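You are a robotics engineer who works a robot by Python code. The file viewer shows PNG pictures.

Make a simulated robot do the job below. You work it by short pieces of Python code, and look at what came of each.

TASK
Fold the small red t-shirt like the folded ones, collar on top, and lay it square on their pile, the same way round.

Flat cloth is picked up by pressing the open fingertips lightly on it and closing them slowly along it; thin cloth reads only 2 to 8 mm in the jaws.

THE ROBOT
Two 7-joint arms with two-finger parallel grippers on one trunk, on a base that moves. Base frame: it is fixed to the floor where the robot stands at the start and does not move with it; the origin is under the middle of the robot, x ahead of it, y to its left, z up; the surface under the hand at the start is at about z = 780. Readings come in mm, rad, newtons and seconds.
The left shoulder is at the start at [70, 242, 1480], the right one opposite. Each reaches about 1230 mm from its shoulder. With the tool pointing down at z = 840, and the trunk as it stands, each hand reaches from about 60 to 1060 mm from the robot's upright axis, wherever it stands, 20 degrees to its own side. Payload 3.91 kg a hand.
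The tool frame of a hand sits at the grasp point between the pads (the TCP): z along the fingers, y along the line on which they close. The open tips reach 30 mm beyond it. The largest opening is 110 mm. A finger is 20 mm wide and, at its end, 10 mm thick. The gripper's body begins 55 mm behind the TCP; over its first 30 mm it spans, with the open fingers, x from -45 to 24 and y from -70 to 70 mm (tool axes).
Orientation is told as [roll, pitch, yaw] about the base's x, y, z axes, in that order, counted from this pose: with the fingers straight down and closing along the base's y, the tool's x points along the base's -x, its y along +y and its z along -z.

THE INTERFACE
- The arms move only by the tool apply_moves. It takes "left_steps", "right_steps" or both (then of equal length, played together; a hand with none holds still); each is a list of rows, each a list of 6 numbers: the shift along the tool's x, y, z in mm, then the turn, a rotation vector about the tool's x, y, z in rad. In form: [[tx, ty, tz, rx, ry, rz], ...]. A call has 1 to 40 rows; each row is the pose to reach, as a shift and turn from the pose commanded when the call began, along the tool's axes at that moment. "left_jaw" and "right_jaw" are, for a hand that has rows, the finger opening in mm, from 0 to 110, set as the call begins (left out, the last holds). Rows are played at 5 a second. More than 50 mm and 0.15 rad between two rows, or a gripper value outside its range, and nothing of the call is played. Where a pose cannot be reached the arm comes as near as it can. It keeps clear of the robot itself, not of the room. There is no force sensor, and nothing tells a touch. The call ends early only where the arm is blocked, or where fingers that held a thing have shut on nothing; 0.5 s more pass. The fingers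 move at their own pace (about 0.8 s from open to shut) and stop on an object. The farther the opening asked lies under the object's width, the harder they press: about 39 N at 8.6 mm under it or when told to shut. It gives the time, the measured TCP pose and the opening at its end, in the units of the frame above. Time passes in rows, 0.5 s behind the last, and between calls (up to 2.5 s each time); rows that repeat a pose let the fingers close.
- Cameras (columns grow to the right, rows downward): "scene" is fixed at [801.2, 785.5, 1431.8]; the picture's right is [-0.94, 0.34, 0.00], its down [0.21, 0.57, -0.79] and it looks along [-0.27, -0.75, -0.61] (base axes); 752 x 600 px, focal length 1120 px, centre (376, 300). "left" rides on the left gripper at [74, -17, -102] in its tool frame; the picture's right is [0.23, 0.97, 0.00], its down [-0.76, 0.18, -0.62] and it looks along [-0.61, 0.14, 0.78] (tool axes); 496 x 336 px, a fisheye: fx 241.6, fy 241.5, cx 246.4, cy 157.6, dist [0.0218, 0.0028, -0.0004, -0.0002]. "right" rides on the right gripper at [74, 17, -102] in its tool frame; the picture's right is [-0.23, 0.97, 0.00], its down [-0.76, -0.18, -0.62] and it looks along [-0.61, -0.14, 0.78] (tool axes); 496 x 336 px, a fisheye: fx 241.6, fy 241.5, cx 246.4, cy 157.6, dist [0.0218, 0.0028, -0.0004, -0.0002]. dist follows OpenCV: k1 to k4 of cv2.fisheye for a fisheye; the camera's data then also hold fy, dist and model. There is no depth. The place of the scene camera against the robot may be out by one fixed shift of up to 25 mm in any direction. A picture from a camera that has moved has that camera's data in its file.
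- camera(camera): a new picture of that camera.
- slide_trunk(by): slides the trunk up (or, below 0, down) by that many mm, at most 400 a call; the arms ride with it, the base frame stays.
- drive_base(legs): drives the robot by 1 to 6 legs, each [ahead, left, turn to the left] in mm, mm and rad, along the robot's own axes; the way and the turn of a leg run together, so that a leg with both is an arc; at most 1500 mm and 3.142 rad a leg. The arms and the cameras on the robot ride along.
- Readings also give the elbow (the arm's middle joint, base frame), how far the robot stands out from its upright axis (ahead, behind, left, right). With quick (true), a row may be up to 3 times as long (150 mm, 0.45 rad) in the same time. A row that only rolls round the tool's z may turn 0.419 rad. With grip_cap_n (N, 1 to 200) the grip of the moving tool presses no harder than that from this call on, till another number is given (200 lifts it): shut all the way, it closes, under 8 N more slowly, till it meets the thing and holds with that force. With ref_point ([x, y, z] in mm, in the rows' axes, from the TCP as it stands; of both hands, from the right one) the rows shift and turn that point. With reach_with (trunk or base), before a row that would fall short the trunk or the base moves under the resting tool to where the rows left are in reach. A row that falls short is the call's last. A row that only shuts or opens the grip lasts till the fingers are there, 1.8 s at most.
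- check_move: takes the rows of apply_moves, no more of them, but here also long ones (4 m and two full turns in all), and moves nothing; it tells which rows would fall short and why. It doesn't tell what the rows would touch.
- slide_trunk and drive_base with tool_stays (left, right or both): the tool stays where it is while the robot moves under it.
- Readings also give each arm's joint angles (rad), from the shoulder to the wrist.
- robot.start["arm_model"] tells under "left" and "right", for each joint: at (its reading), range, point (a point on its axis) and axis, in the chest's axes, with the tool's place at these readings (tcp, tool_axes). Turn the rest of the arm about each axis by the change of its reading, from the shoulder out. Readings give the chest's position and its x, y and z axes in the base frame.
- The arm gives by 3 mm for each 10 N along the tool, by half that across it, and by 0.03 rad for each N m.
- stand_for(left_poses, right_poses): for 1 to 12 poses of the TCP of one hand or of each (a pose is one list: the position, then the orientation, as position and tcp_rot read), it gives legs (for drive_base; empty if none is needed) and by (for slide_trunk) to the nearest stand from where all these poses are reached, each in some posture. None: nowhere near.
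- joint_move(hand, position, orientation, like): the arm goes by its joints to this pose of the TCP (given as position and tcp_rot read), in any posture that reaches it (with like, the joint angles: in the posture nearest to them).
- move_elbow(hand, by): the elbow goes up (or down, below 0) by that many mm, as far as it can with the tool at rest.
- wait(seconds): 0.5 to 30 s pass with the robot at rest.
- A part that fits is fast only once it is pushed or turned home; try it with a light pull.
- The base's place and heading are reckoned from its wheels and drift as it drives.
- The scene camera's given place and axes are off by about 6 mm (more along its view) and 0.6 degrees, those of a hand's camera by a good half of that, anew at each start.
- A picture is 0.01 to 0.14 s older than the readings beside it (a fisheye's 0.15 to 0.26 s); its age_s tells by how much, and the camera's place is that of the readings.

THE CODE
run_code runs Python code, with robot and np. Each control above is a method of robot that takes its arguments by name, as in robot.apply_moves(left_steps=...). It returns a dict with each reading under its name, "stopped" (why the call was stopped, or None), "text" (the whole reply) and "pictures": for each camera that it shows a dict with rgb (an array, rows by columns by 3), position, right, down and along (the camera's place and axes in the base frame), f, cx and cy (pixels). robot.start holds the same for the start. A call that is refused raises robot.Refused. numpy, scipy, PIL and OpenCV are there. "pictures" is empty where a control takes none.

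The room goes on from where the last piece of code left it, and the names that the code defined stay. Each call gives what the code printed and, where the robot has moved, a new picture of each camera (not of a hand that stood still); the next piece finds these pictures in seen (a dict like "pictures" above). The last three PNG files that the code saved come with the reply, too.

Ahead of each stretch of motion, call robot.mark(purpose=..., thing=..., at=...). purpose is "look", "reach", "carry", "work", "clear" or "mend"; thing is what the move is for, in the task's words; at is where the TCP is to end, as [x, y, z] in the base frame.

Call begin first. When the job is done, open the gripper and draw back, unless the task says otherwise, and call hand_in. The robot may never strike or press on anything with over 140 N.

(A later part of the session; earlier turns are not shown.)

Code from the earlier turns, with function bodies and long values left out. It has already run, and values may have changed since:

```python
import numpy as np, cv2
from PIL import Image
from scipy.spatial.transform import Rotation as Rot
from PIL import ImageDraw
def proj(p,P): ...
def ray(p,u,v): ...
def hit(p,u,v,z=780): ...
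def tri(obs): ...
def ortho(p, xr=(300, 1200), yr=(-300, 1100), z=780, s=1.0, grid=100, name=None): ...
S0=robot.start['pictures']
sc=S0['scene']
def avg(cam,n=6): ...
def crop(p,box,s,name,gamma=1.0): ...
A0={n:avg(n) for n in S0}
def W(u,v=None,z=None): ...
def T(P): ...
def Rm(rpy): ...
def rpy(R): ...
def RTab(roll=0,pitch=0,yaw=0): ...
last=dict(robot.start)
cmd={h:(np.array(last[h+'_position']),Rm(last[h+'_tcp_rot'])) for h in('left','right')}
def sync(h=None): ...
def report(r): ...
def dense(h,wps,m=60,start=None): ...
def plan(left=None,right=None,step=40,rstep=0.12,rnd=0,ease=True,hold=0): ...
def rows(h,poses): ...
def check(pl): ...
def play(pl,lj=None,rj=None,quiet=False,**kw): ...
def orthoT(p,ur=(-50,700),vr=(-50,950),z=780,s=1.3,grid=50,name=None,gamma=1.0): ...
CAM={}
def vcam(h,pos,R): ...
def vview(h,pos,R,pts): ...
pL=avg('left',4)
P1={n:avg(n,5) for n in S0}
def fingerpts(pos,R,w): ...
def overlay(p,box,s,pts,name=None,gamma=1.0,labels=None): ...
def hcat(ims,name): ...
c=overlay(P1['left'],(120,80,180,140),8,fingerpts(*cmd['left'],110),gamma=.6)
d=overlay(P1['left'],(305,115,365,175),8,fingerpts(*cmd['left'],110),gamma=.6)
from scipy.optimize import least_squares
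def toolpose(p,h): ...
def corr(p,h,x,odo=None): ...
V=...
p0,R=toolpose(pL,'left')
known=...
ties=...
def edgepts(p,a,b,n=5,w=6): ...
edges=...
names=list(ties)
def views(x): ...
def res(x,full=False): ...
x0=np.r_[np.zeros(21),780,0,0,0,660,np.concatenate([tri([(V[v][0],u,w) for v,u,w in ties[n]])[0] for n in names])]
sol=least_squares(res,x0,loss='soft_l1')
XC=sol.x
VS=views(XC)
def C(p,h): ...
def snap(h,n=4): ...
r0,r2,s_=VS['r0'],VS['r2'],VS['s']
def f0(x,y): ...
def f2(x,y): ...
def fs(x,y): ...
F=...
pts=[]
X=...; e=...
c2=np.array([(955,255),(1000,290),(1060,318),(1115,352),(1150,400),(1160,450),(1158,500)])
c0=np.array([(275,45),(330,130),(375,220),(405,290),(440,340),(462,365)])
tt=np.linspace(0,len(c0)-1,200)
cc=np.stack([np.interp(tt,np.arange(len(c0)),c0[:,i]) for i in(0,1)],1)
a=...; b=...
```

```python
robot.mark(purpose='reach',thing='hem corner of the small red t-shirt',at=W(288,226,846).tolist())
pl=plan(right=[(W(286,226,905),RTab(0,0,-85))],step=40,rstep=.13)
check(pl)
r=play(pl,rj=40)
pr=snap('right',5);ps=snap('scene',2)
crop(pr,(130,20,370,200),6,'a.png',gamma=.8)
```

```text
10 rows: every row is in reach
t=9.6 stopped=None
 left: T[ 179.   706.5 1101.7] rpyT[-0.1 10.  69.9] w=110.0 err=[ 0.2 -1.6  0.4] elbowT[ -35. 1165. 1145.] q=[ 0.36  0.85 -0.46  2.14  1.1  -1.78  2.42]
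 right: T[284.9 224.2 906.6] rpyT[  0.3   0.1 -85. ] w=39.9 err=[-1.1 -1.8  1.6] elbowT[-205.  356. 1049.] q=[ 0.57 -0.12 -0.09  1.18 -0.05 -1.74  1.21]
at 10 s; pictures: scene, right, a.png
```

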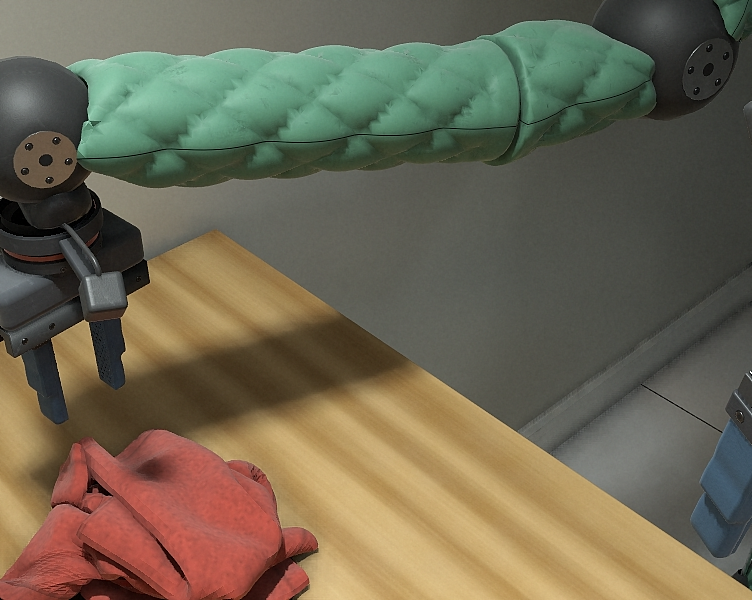

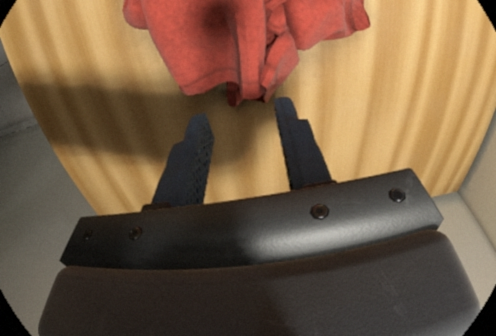

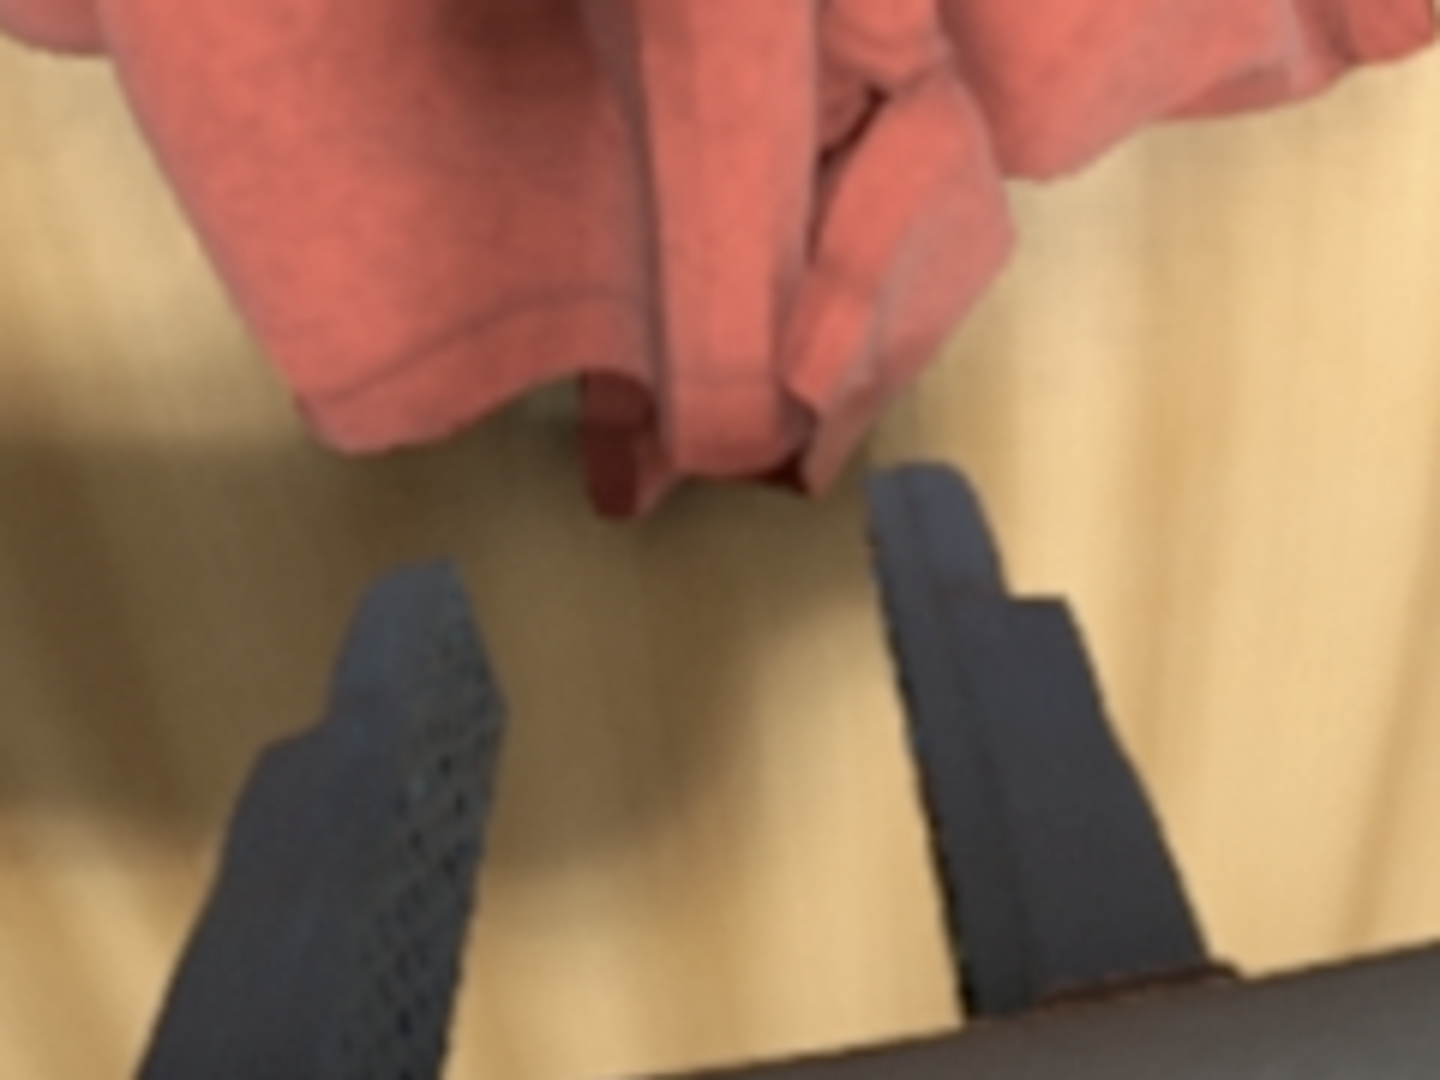

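```python
def f3(x,y):return (pr,130+x/6-.5,20+y/6-.5)
F={'c1 ridge':[f3(680,470),f0(385,372),f2(1088,532),fs(362,150)],'c1 outer':[f3(785,450),f0(392,450),f2(1125,582)],'c1 st':[f3(668,382),f0(462,365),f2(1160,522)],'c1 st out':[f3(775,382),f0(478,420),f2(1175,565)],
'c2 tip':[f3(785,378),f0(503,425),fs(305,172)],'c2 out':[f3(818,410),f0(510,465),f2(1195,615)],'c2 st':[f3(845,285),f0(545,440),f2(1275,572),fs(312,245)],'c2 low':[f3(815,495),f0(240,455)],'c2 fold':[f3(1015,238),fs(205,412)],'valley':[f3(580,298),f0(400,280),f2(1150,400)]}
pts=[]
for n,o in F.items():
    X,e=tri(o);pts.append(X);print(n,T(X),np.round(e,1))
overlay(ps,(20,340,160,520),6,list(pts)+list(fingerpts(np.array(last['right_position']),Rm(last['right_tcp_rot']),40)),'a.png',gamma=.75)
overlay(pr,(130,20,370,200),5,list(pts)+list(fingerpts(np.array(last['right_position']),Rm(last['right_tcp_rot']),40)),'b.png',gamma=.75)
```

```text
c1 ridge [284.793 220.527 834.126] [0.9 0.4 1.3 1.1]
c1 outer [298.756 219.08  831.454] [1.7 1.4 0.4]
c1 st [286.864 233.812 837.966] [2.4 2.1 1.9]
c1 st out [297.428 231.996 838.287] [0.4 0.7 0.5]
c2 tip [299.034 232.697 845.209] [2.6 2.  4.2]
c2 out [302.338 231.665 846.57 ] [0.6 0.6 0.6]
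c2 st [307.393 243.504 840.047] [1.  0.9 2.1 2.6]
c2 low [301.8   201.026 806.53 ] [0.6 0.6]
c2 fold [332.864 239.43  813.905] [1.4 1.4]
valley [277.308 238.509 817.962] [4.3 4.8 1.7]
at 10 s; pictures: a.png, b.png
```

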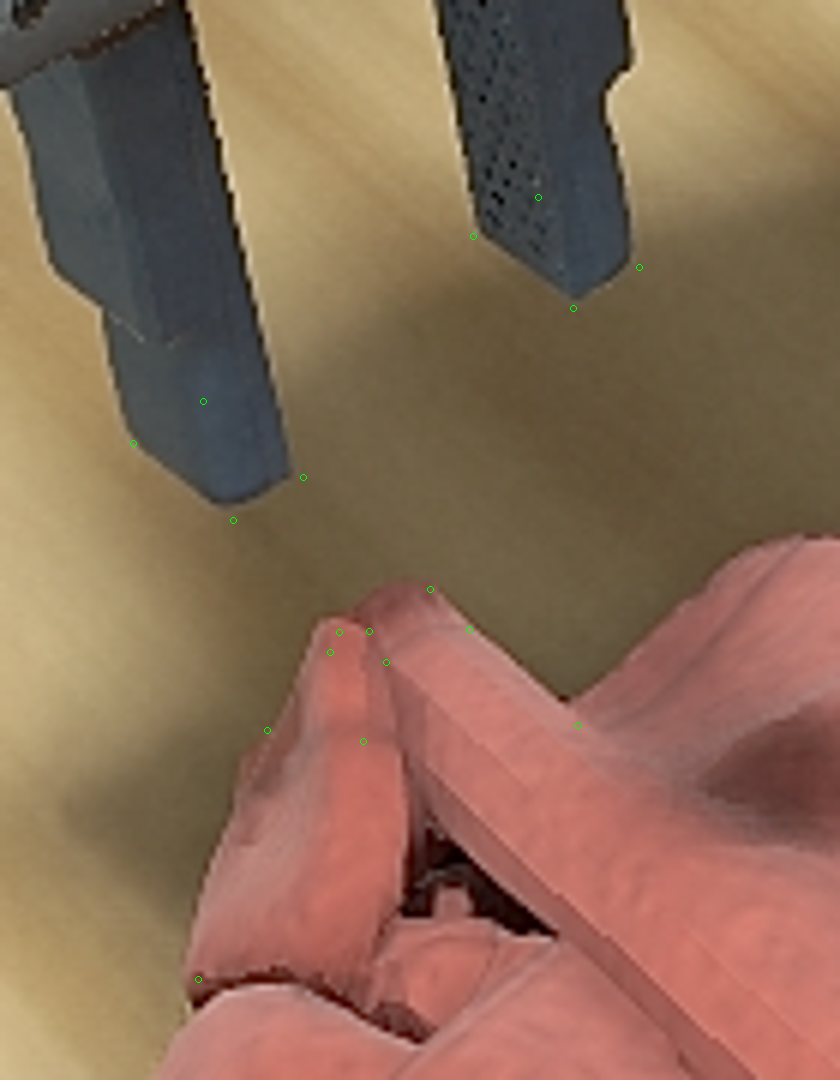

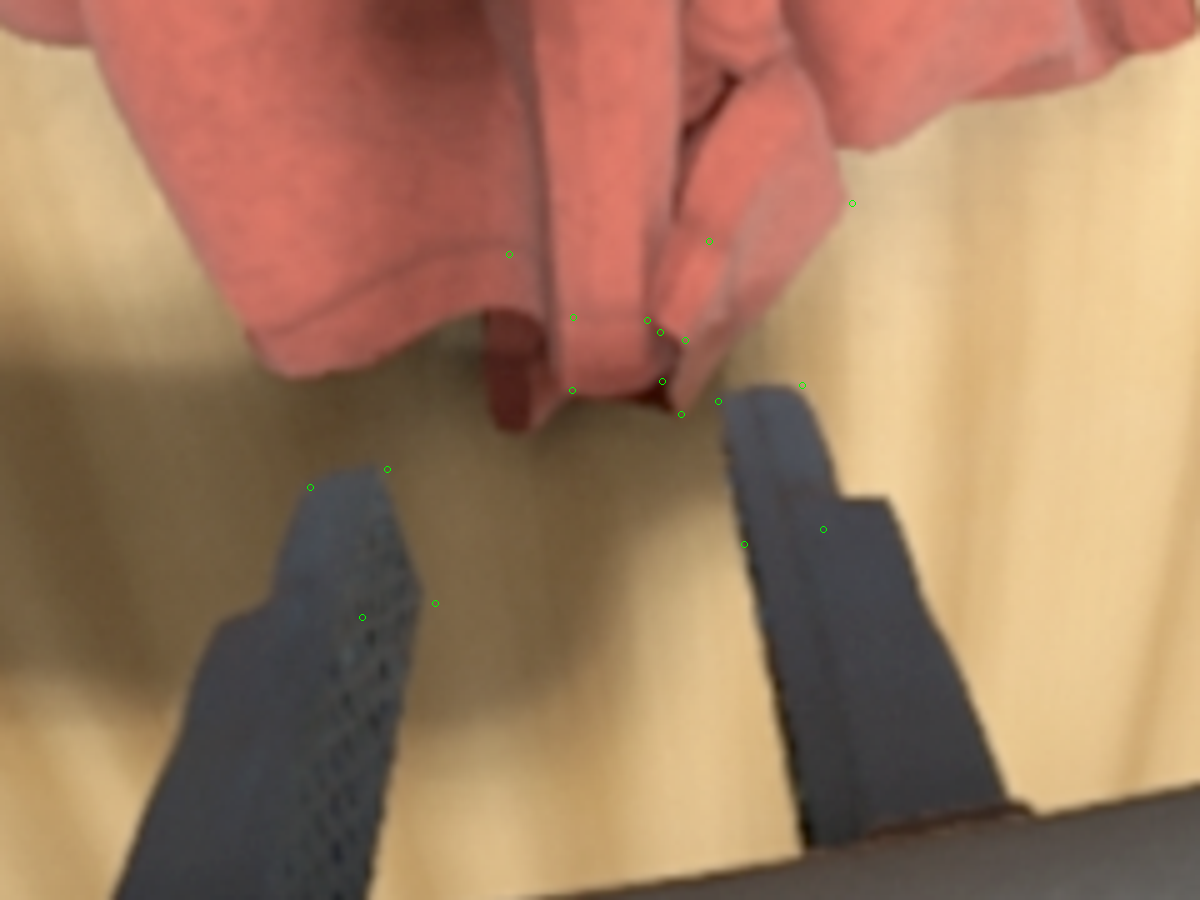

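```python
Rg=RTab(0,0,-88)
robot.mark(purpose='reach',thing='hem corner of the small red t-shirt',at=W(278,229,840).tolist())
r=play(plan(right=[(W(278,229,875),Rg),(W(278,229,840),Rg)],step=18,rnd=.4),rj=28)
p_a=snap('scene',2);p_b=snap('right',3)
hcat([crop(p_a,(20,380,180,540),5,None,.8),crop(p_b,(170,60,330,200),5,None,.8)],'a.png')
```

```text
t=11.0 stopped=None
 left: T[ 179.   706.6 1101.7] rpyT[-0.1 10.  69.9] w=110.0 err=[ 0.2 -1.5  0.4] elbowT[ -35. 1165. 1145.] q=[ 0.36  0.85 -0.46  2.14  1.1  -1.78  2.42]
 right: T[276.7 227.3 840.9] rpyT[ -0.1   0.  -88.1] w=27.9 err=[-1.3 -1.7  0.9] elbowT[-214.  363. 1042.] q=[ 0.55 -0.13 -0.07  1.08 -0.07 -1.63  1.26]
at 11 s; pictures: scene, right, a.png
```

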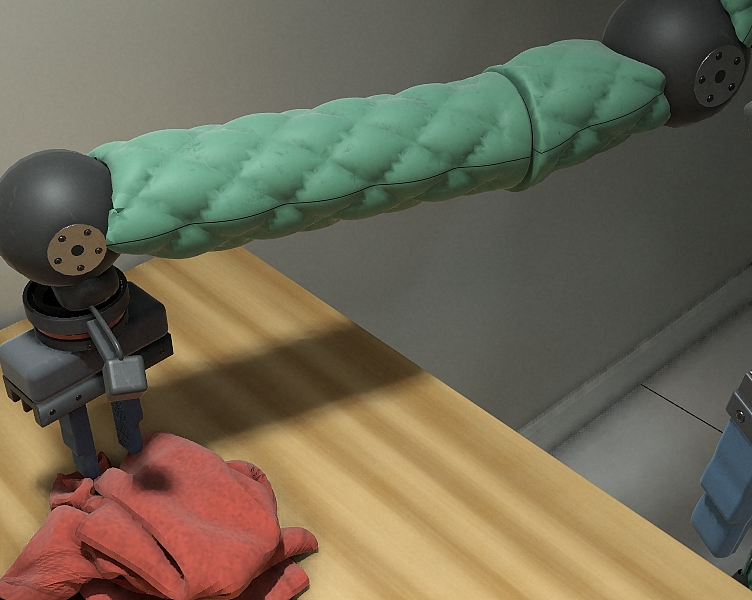

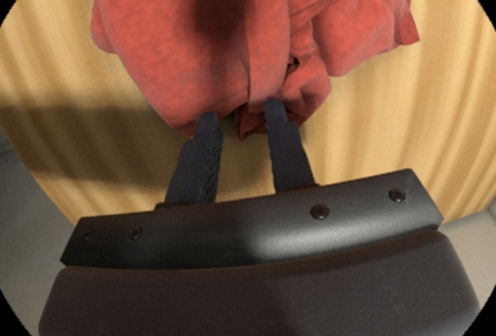

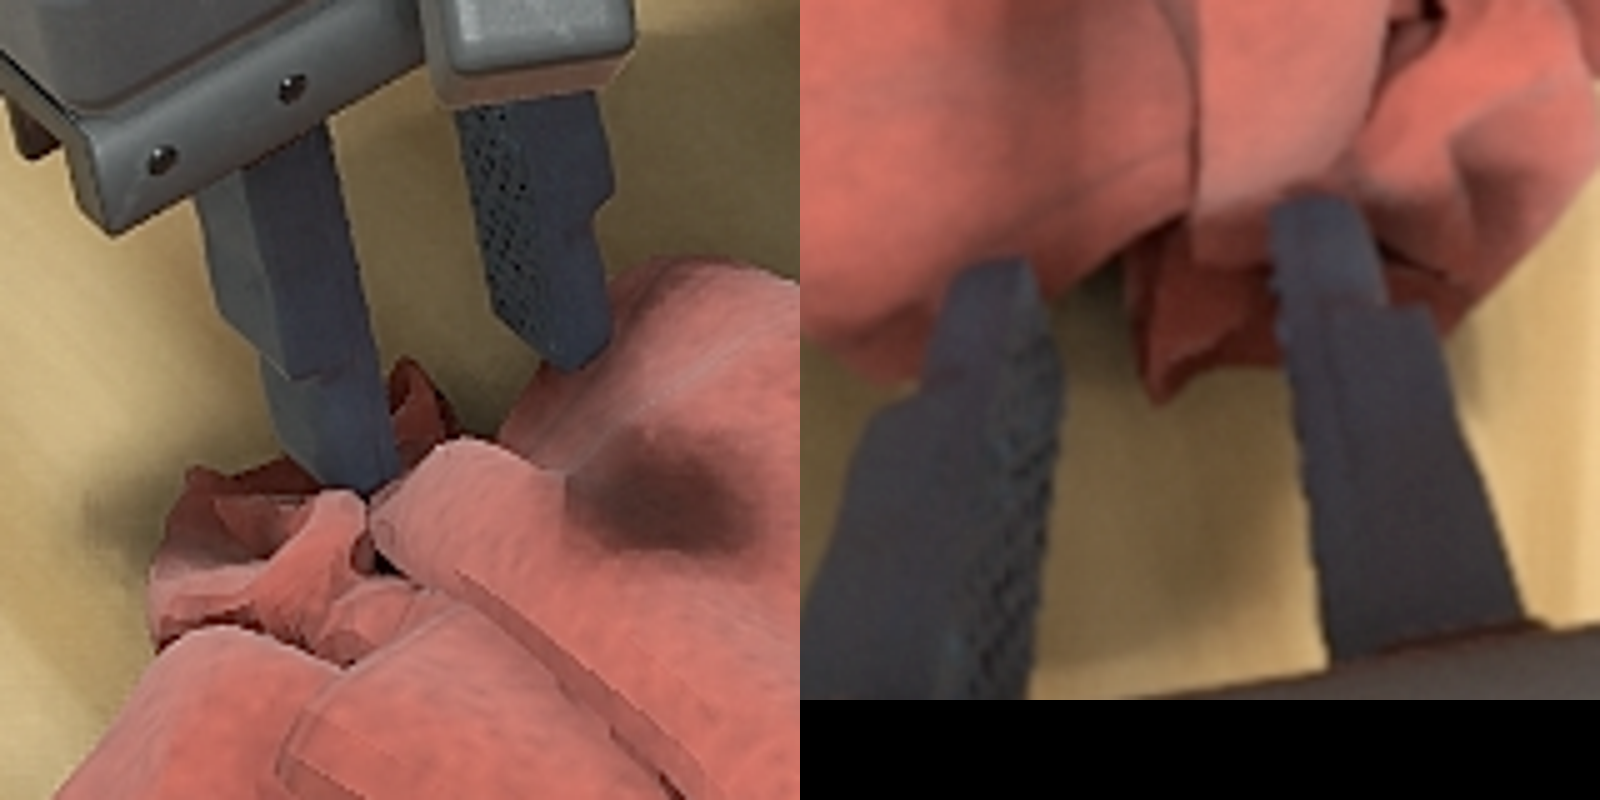

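```python
robot.mark(purpose='reach',thing='hem corner of the small red t-shirt',at=W(280,241,834).tolist())
r=play(plan(right=[(W(279,232,856),Rg),(W(281,241,856),Rg),(W(281,241,834),Rg)],step=14,rnd=.4))
p_a=snap('scene',2);p_b=snap('right',3)
hcat([crop(p_a,(20,380,180,540),5,None,.8),crop(p_b,(170,40,330,200),5,None,.8)],'a.png')
```

```text
t=12.5 stopped=None
 left: T[ 178.9  706.6 1101.8] rpyT[-0.1 10.  69.9] w=110.0 err=[ 0.1 -1.6  0.5] elbowT[ -35. 1165. 1145.] q=[ 0.36  0.85 -0.46  2.14  1.1  -1.78  2.42]
 right: T[279.6 239.2 835.4] rpyT[  0.    0.  -88.1] w=27.9 err=[-1.4 -1.8  1.4] elbowT[-213.  369. 1042.] q=[ 0.55 -0.14 -0.08  1.07 -0.08 -1.62  1.27]
at 12 s; pictures: scene, right, a.png
```

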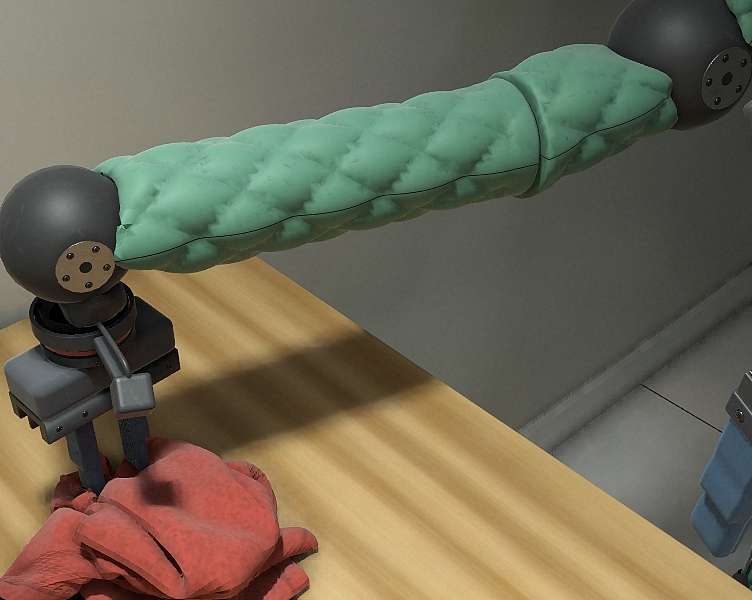

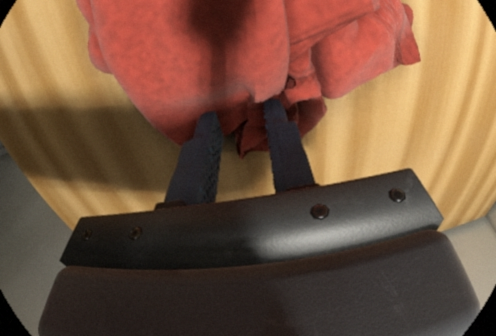

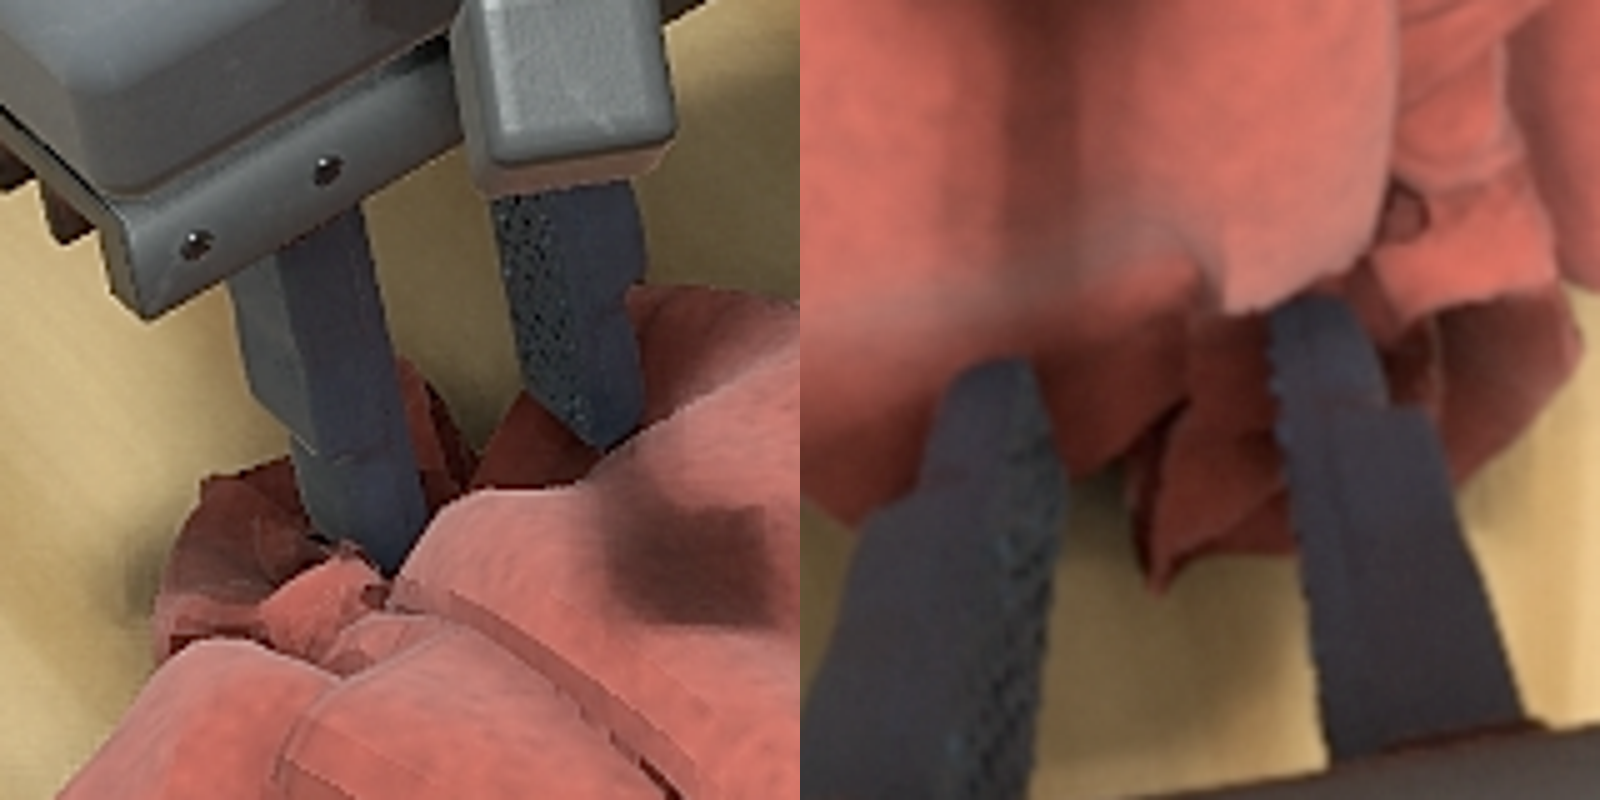

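```python
robot.mark(purpose='reach',thing='hem corner of the small red t-shirt',at=W(281,241,826).tolist())
r=play(plan(right=[(W(281,241,826),Rg)],step=8,ease=False,hold=4),rj=0,grip_cap_n=6)
p_a=snap('scene',2);p_b=snap('right',3)
hcat([crop(p_a,(20,380,180,540),5,None,.8),crop(p_b,(170,40,330,200),5,None,.8)],'a.png')
```

```text
t=14.1 stopped=None
 left: T[ 178.9  706.8 1101.8] rpyT[-0.1 10.  69.9] w=110.0 err=[ 0.1 -1.3  0.5] elbowT[ -35. 1165. 1145.] q=[ 0.36  0.85 -0.46  2.14  1.1  -1.78  2.42]
 right: T[279.8 239.4 827.3] rpyT[  0.   -0.1 -88.1] w=4.3 err=[-1.2 -1.6  1.3] elbowT[-213.  369. 1042.] q=[ 0.55 -0.14 -0.08  1.05 -0.08 -1.6   1.27]
at 14 s; pictures: scene, right, a.png
```

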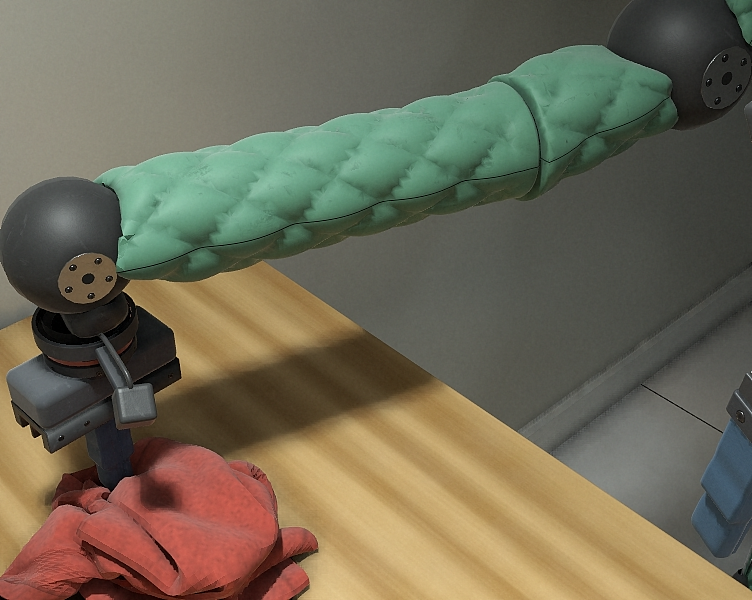

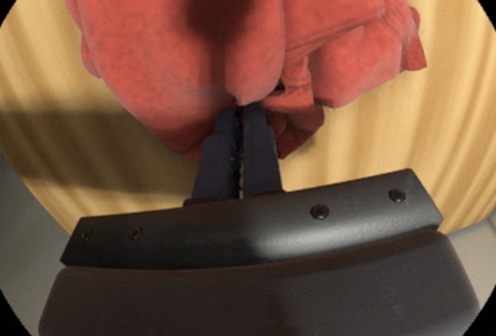

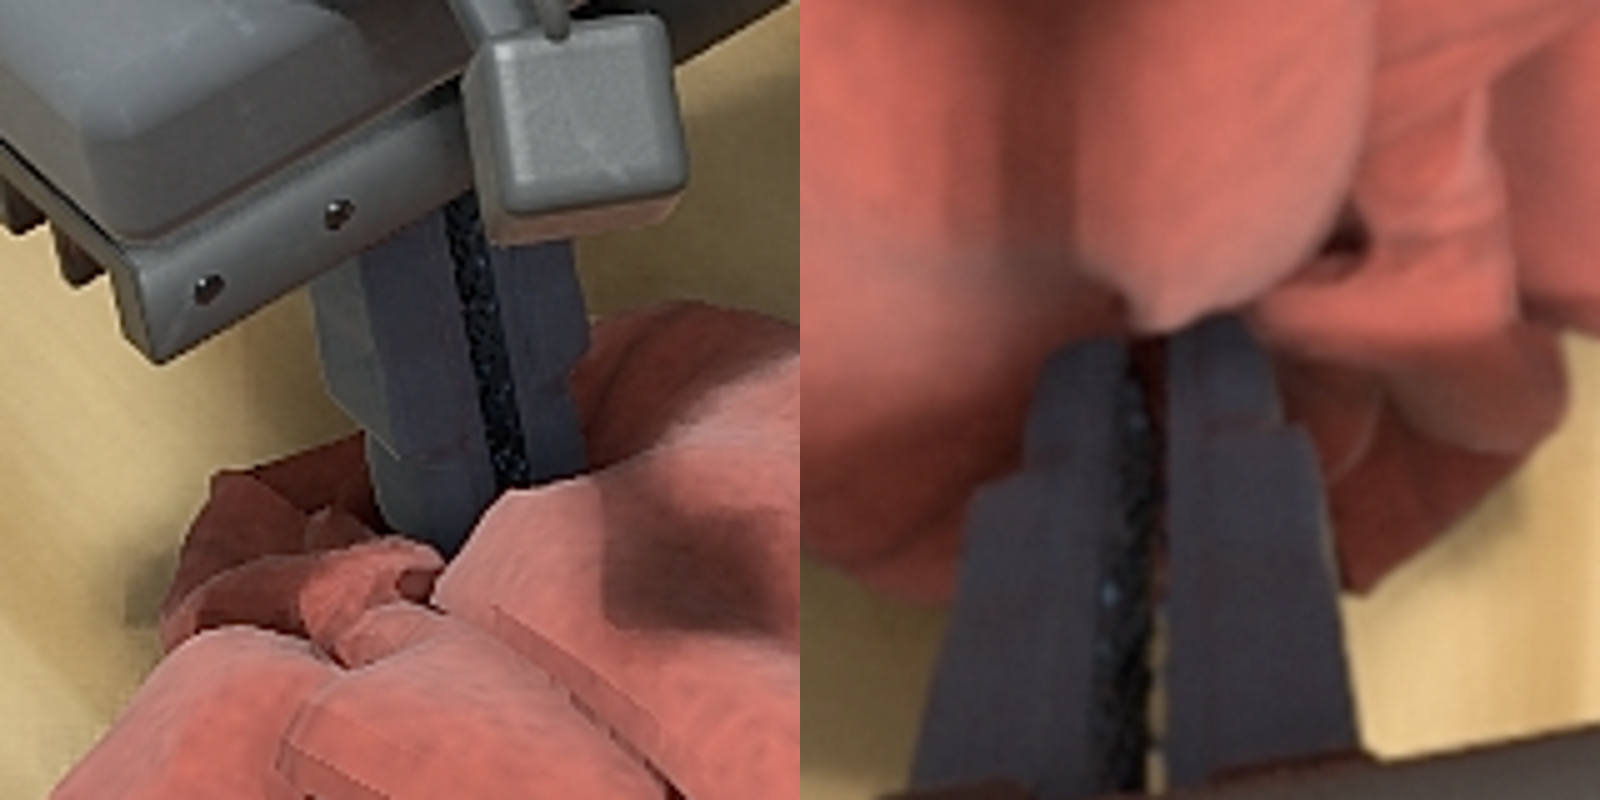

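```python
robot.mark(purpose='work',thing='the small red t-shirt: lift it by its hem corner to open it out',at=W(245,270,940).tolist())
pl=plan(right=[(W(275,245,870),Rg),(W(245,270,940),RTab(0,0,-75))],step=25,rnd=.5)
pl['right']=[cmd['right']]+pl['right']
r=play(pl,rj=0,grip_cap_n=200)
p_a=snap('scene',2);p_b=snap('right',3)
hcat([crop(p_a,(0,300,340,600),3,None,.8),crop(p_b,(130,0,370,200),3.5,None,.8)],'a.png')
```

```text
t=16.8 stopped=None
 left: T[ 179.   706.8 1101.7] rpyT[-0.1 10.  69.9] w=110.0 err=[ 0.2 -1.4  0.4] elbowT[ -35. 1165. 1145.] q=[ 0.36  0.85 -0.46  2.14  1.1  -1.78  2.42]
 right: T[243.7 269.  941.7] rpyT[ -0.3   0.1 -75. ] w=0.0 err=[-1.3 -1.   1.7] elbowT[-241.  373. 1023.] q=[ 0.48 -0.12 -0.16  1.38 -0.03 -1.87  1.09]
at 17 s; pictures: scene, right, a.png
```

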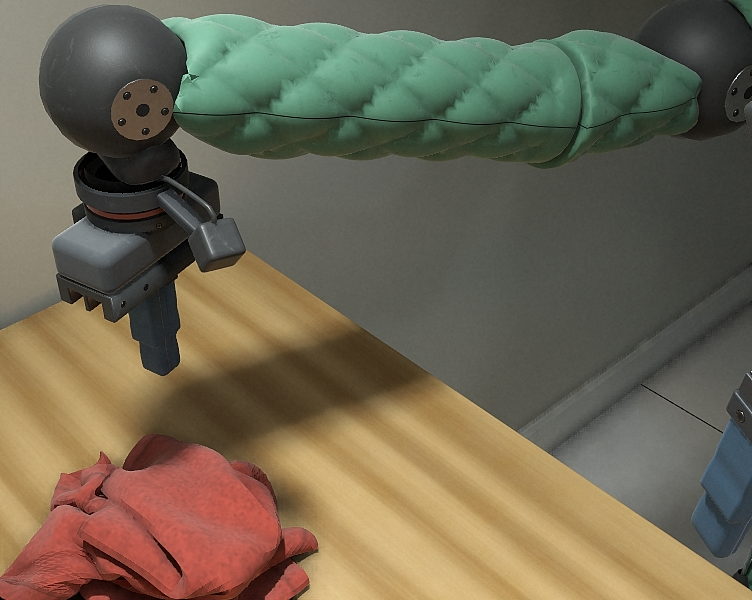

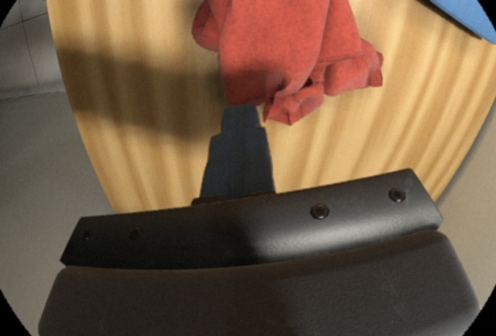

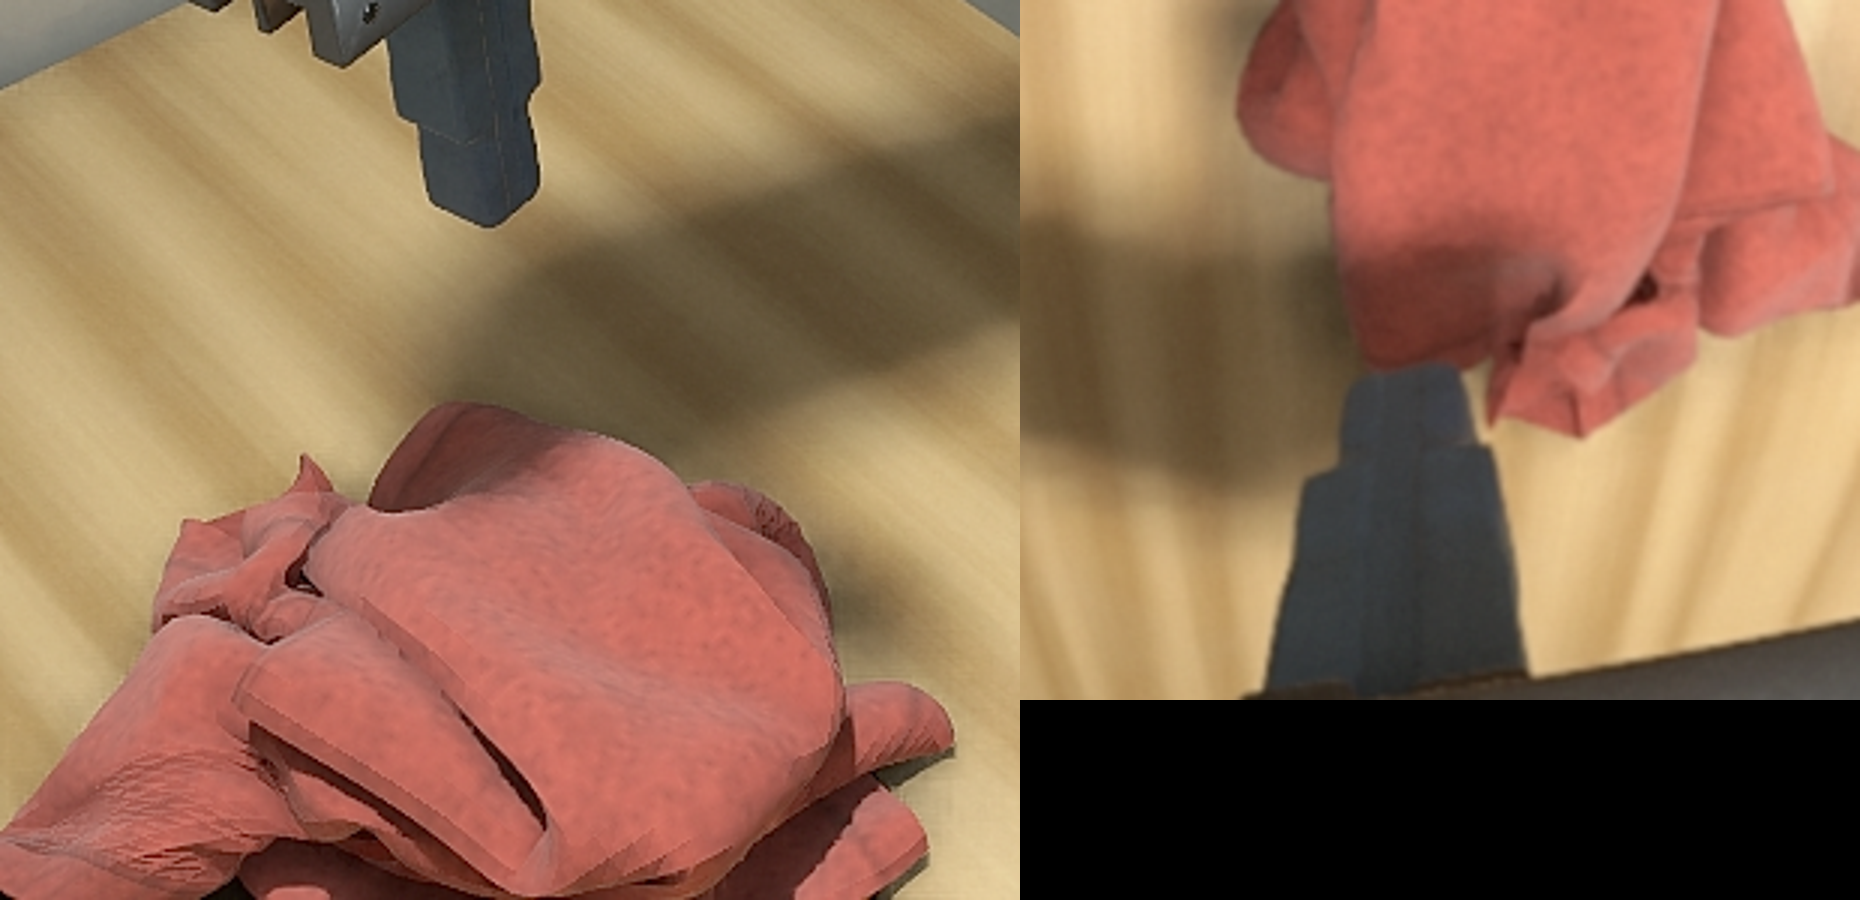

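```python
ps=snap('scene',6);pr=snap('right',8)
def enh(p,box,s,name=None,k=1.0):
    a=p['rgb'][box[1]:box[3],box[0]:box[2]].astype(np.float32)
    a=cv2.resize(a,None,fx=s,fy=s,interpolation=cv2.INTER_CUBIC)
    b=cv2.GaussianBlur(a,(0,0),s*4)
    a=np.clip(a+k*(a-b),0,255)
    I=Image.fromarray((255*(a/255)**.85).astype(np.uint8))
    if name:I.save(name)
    return I
enh(ps,(40,420,190,540),9,'a.png');enh(pr,(200,30,350,140),9,'b.png')
```

```text
at 17 s; pictures: a.png, b.png
```

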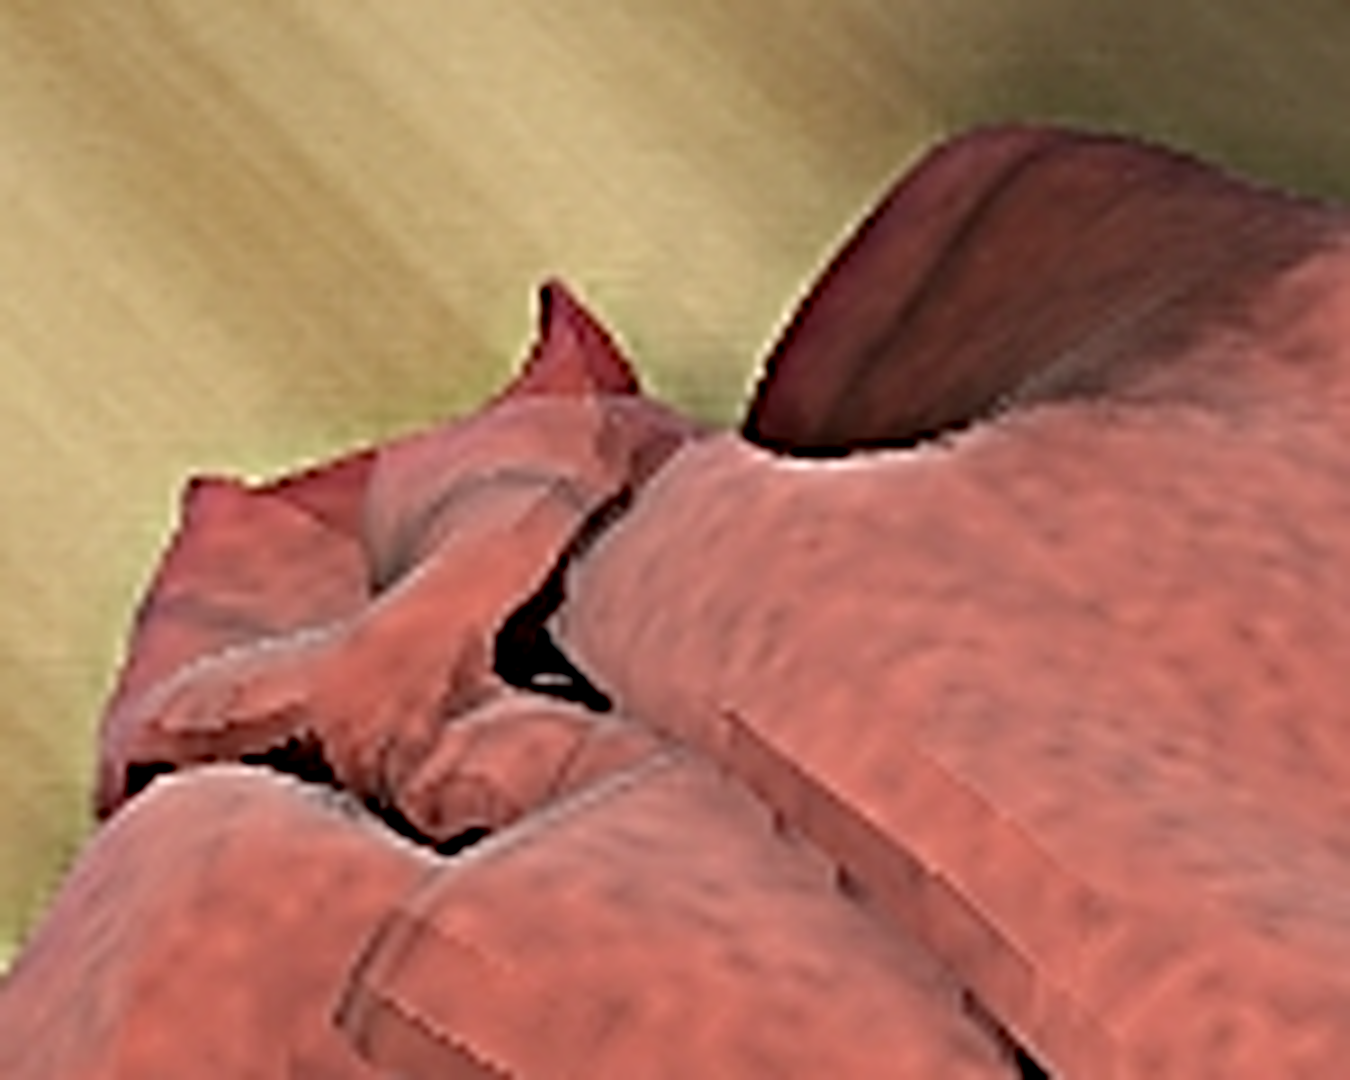

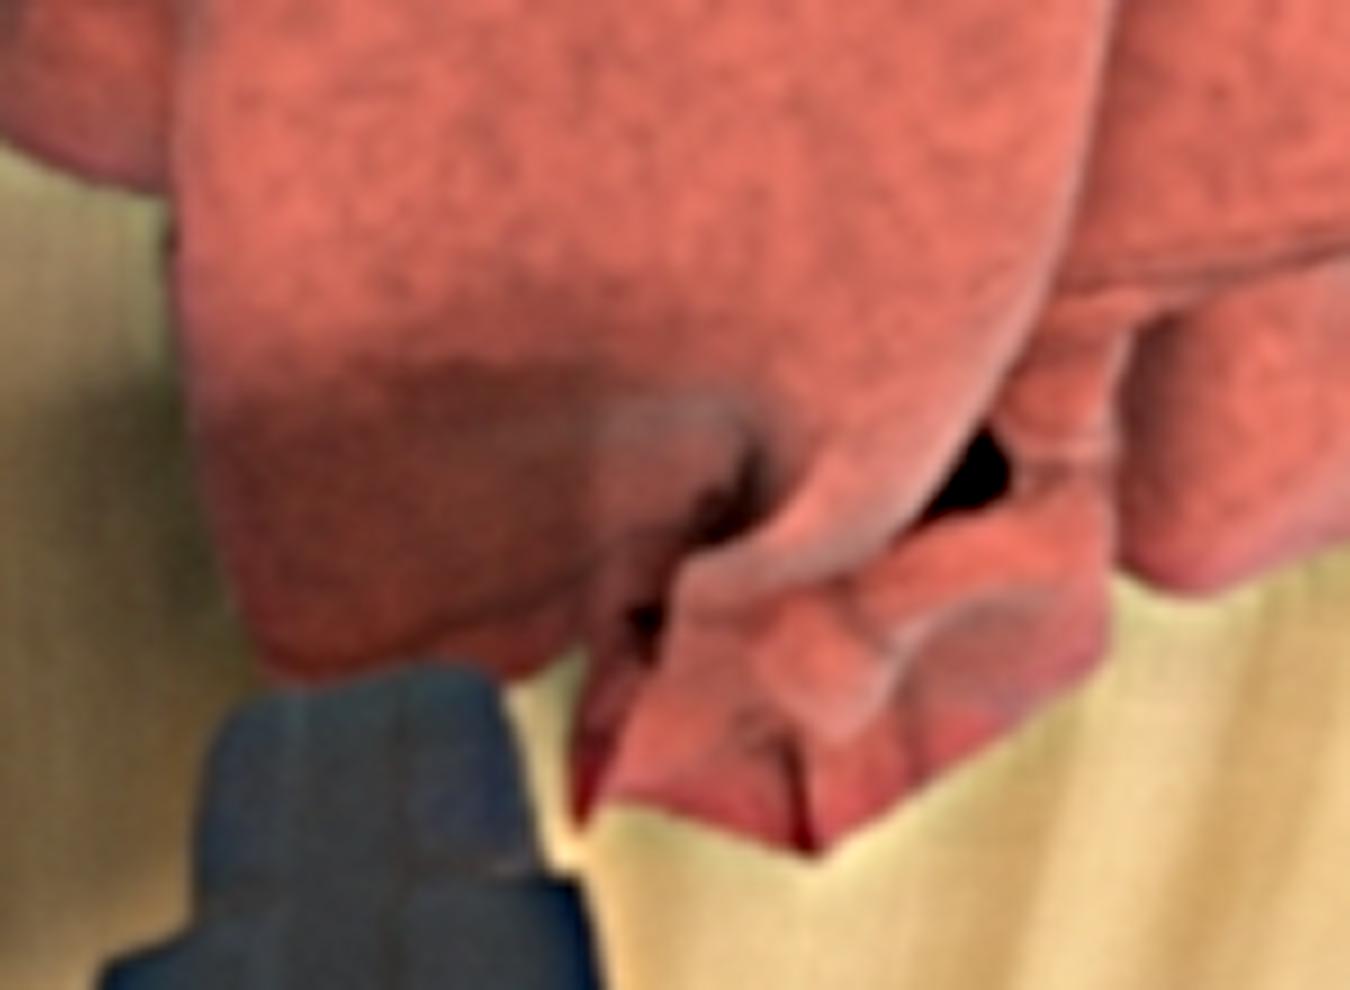

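```python
def mk(p,box,s): return lambda x,y:(p,box[0]+x/s-.5,box[1]+y/s-.5)
a_=mk(ps,(40,420),9);b_=mk(pr,(200,30),9)
def curve(c,n=200):
    c=np.array(c,float);tt=np.linspace(0,len(c)-1,n);return np.stack([np.interp(tt,np.arange(len(c)),c[:,i]) for i in(0,1)],1)
def match(fa,pa,fb,cb,nm=''):
    cc=curve(cb)
    for a in pa:
        b=min((tri([fa(*a),fb(*c)]) for c in cc),key=lambda z:z[1][0]);print(nm,a,np.round(T(b[0])),np.round(b[1][0],1))
match(a_,[(830,440),(870,365),(930,280),(990,185),(1050,140)],b_,[(700,500),(620,550),(520,605),(400,650),(320,665),(250,630)],'stitch')
match(a_,[(745,430),(790,320),(860,215),(950,138),(1020,122)],b_,[(585,650),(520,685),(400,690),(310,688),(260,665)],'hem')
for n,o in {'low':[a_(552,280),b_(580,830)],'low2':[a_(192,482),b_(815,858)],'ridge end':[a_(720,432),b_(680,570)],'hole':[a_(530,650),b_(975,475)],'c2':[a_(600,402),b_(770,605)]}.items():
    X,e=tri(o);print(n,T(X),np.round(e,1))
orthoT(pr,ur=(170,400),vr=(170,330),z=810,s=5,grid=20,name='a.png')
```

```text
stitch (830, 440) [275. 258. 823.] 0.4
stitch (870, 365) [270. 257. 827.] 0.0
stitch (930, 280) [255. 241. 815.] 0.0
stitch (990, 185) [248. 240. 820.] 0.0
stitch (1050, 140) [239. 235. 816.] 0.0
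hem (745, 430) [267. 226. 794.] 0.5
hem (790, 320) [265. 235. 813.] 0.5
hem (860, 215) [257. 233. 818.] 0.0
hem (950, 138) [248. 234. 822.] 0.0
hem (1020, 122) [239. 231. 816.] 0.0
low [268.991 199.453 793.413] [1.2 1.2]
low2 [302.232 192.51  786.357] [1.3 1.3]
ridge end [276.439 244.516 813.216] [2.2 2.2]
hole [305.384 262.391 822.403] [1.5 1.5]
c2 [285.748 244.381 822.783] [2.9 2.9]
at 17 s; pictures: a.png
```

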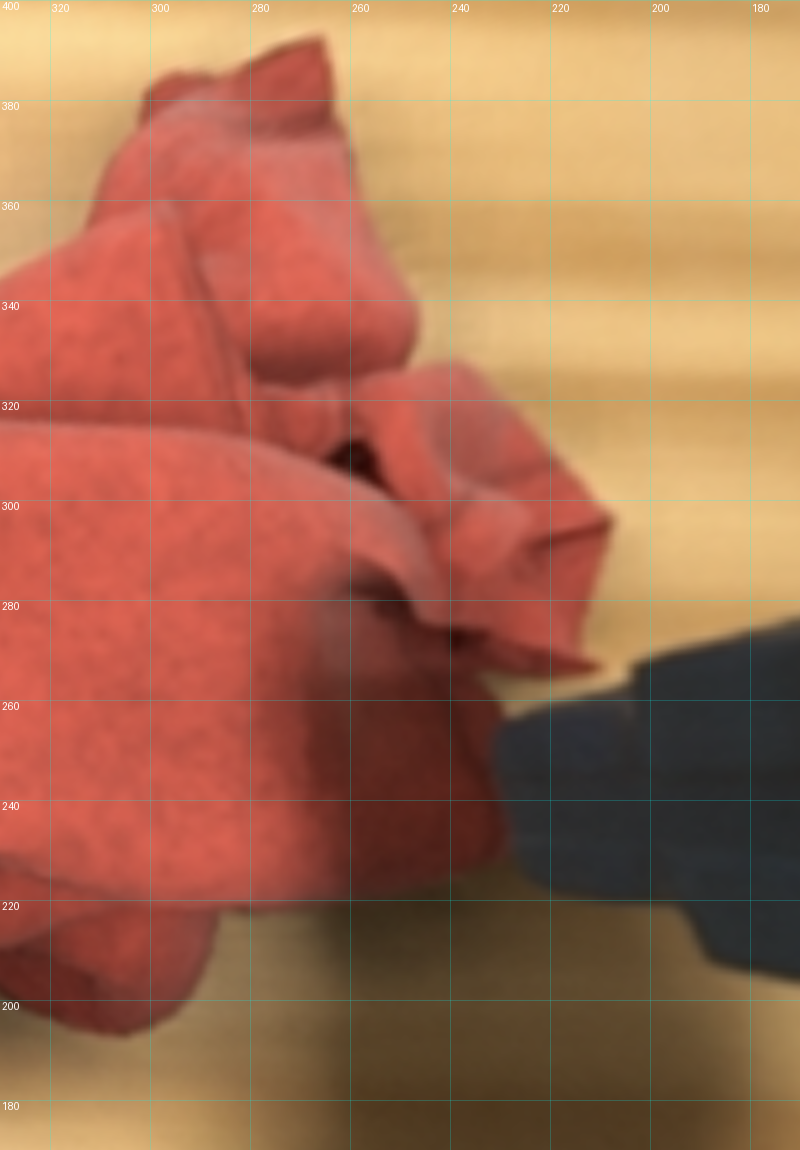

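```python
robot.mark(purpose='mend',thing='hem of the small red t-shirt: grip anew after the empty pinch',at=W(243,248,823).tolist())
r=play(plan(right=[(W(243,248,890),Rg),(W(243,248,823),Rg)],step=25,rnd=.5),rj=56)
p_a=snap('scene',2);p_b=snap('right',3)
hcat([crop(p_a,(60,380,220,540),5,None,.8),crop(p_b,(150,40,330,200),5,None,.8)],'a.png')
```

```text
t=18.3 stopped=None
 left: T[ 179.   706.6 1101.7] rpyT[-0.1 10.  69.9] w=110.0 err=[ 0.2 -1.5  0.4] elbowT[ -35. 1165. 1145.] q=[ 0.36  0.85 -0.46  2.14  1.1  -1.78  2.42]
 right: T[241.4 247.5 825. ] rpyT[  0.    0.  -87.7] w=55.6 err=[-1.6 -0.5  2. ] elbowT[-250.  382. 1017.] q=[ 0.46 -0.13 -0.08  1.18 -0.08 -1.65  1.25]
at 18 s; pictures: scene, right, a.png
```

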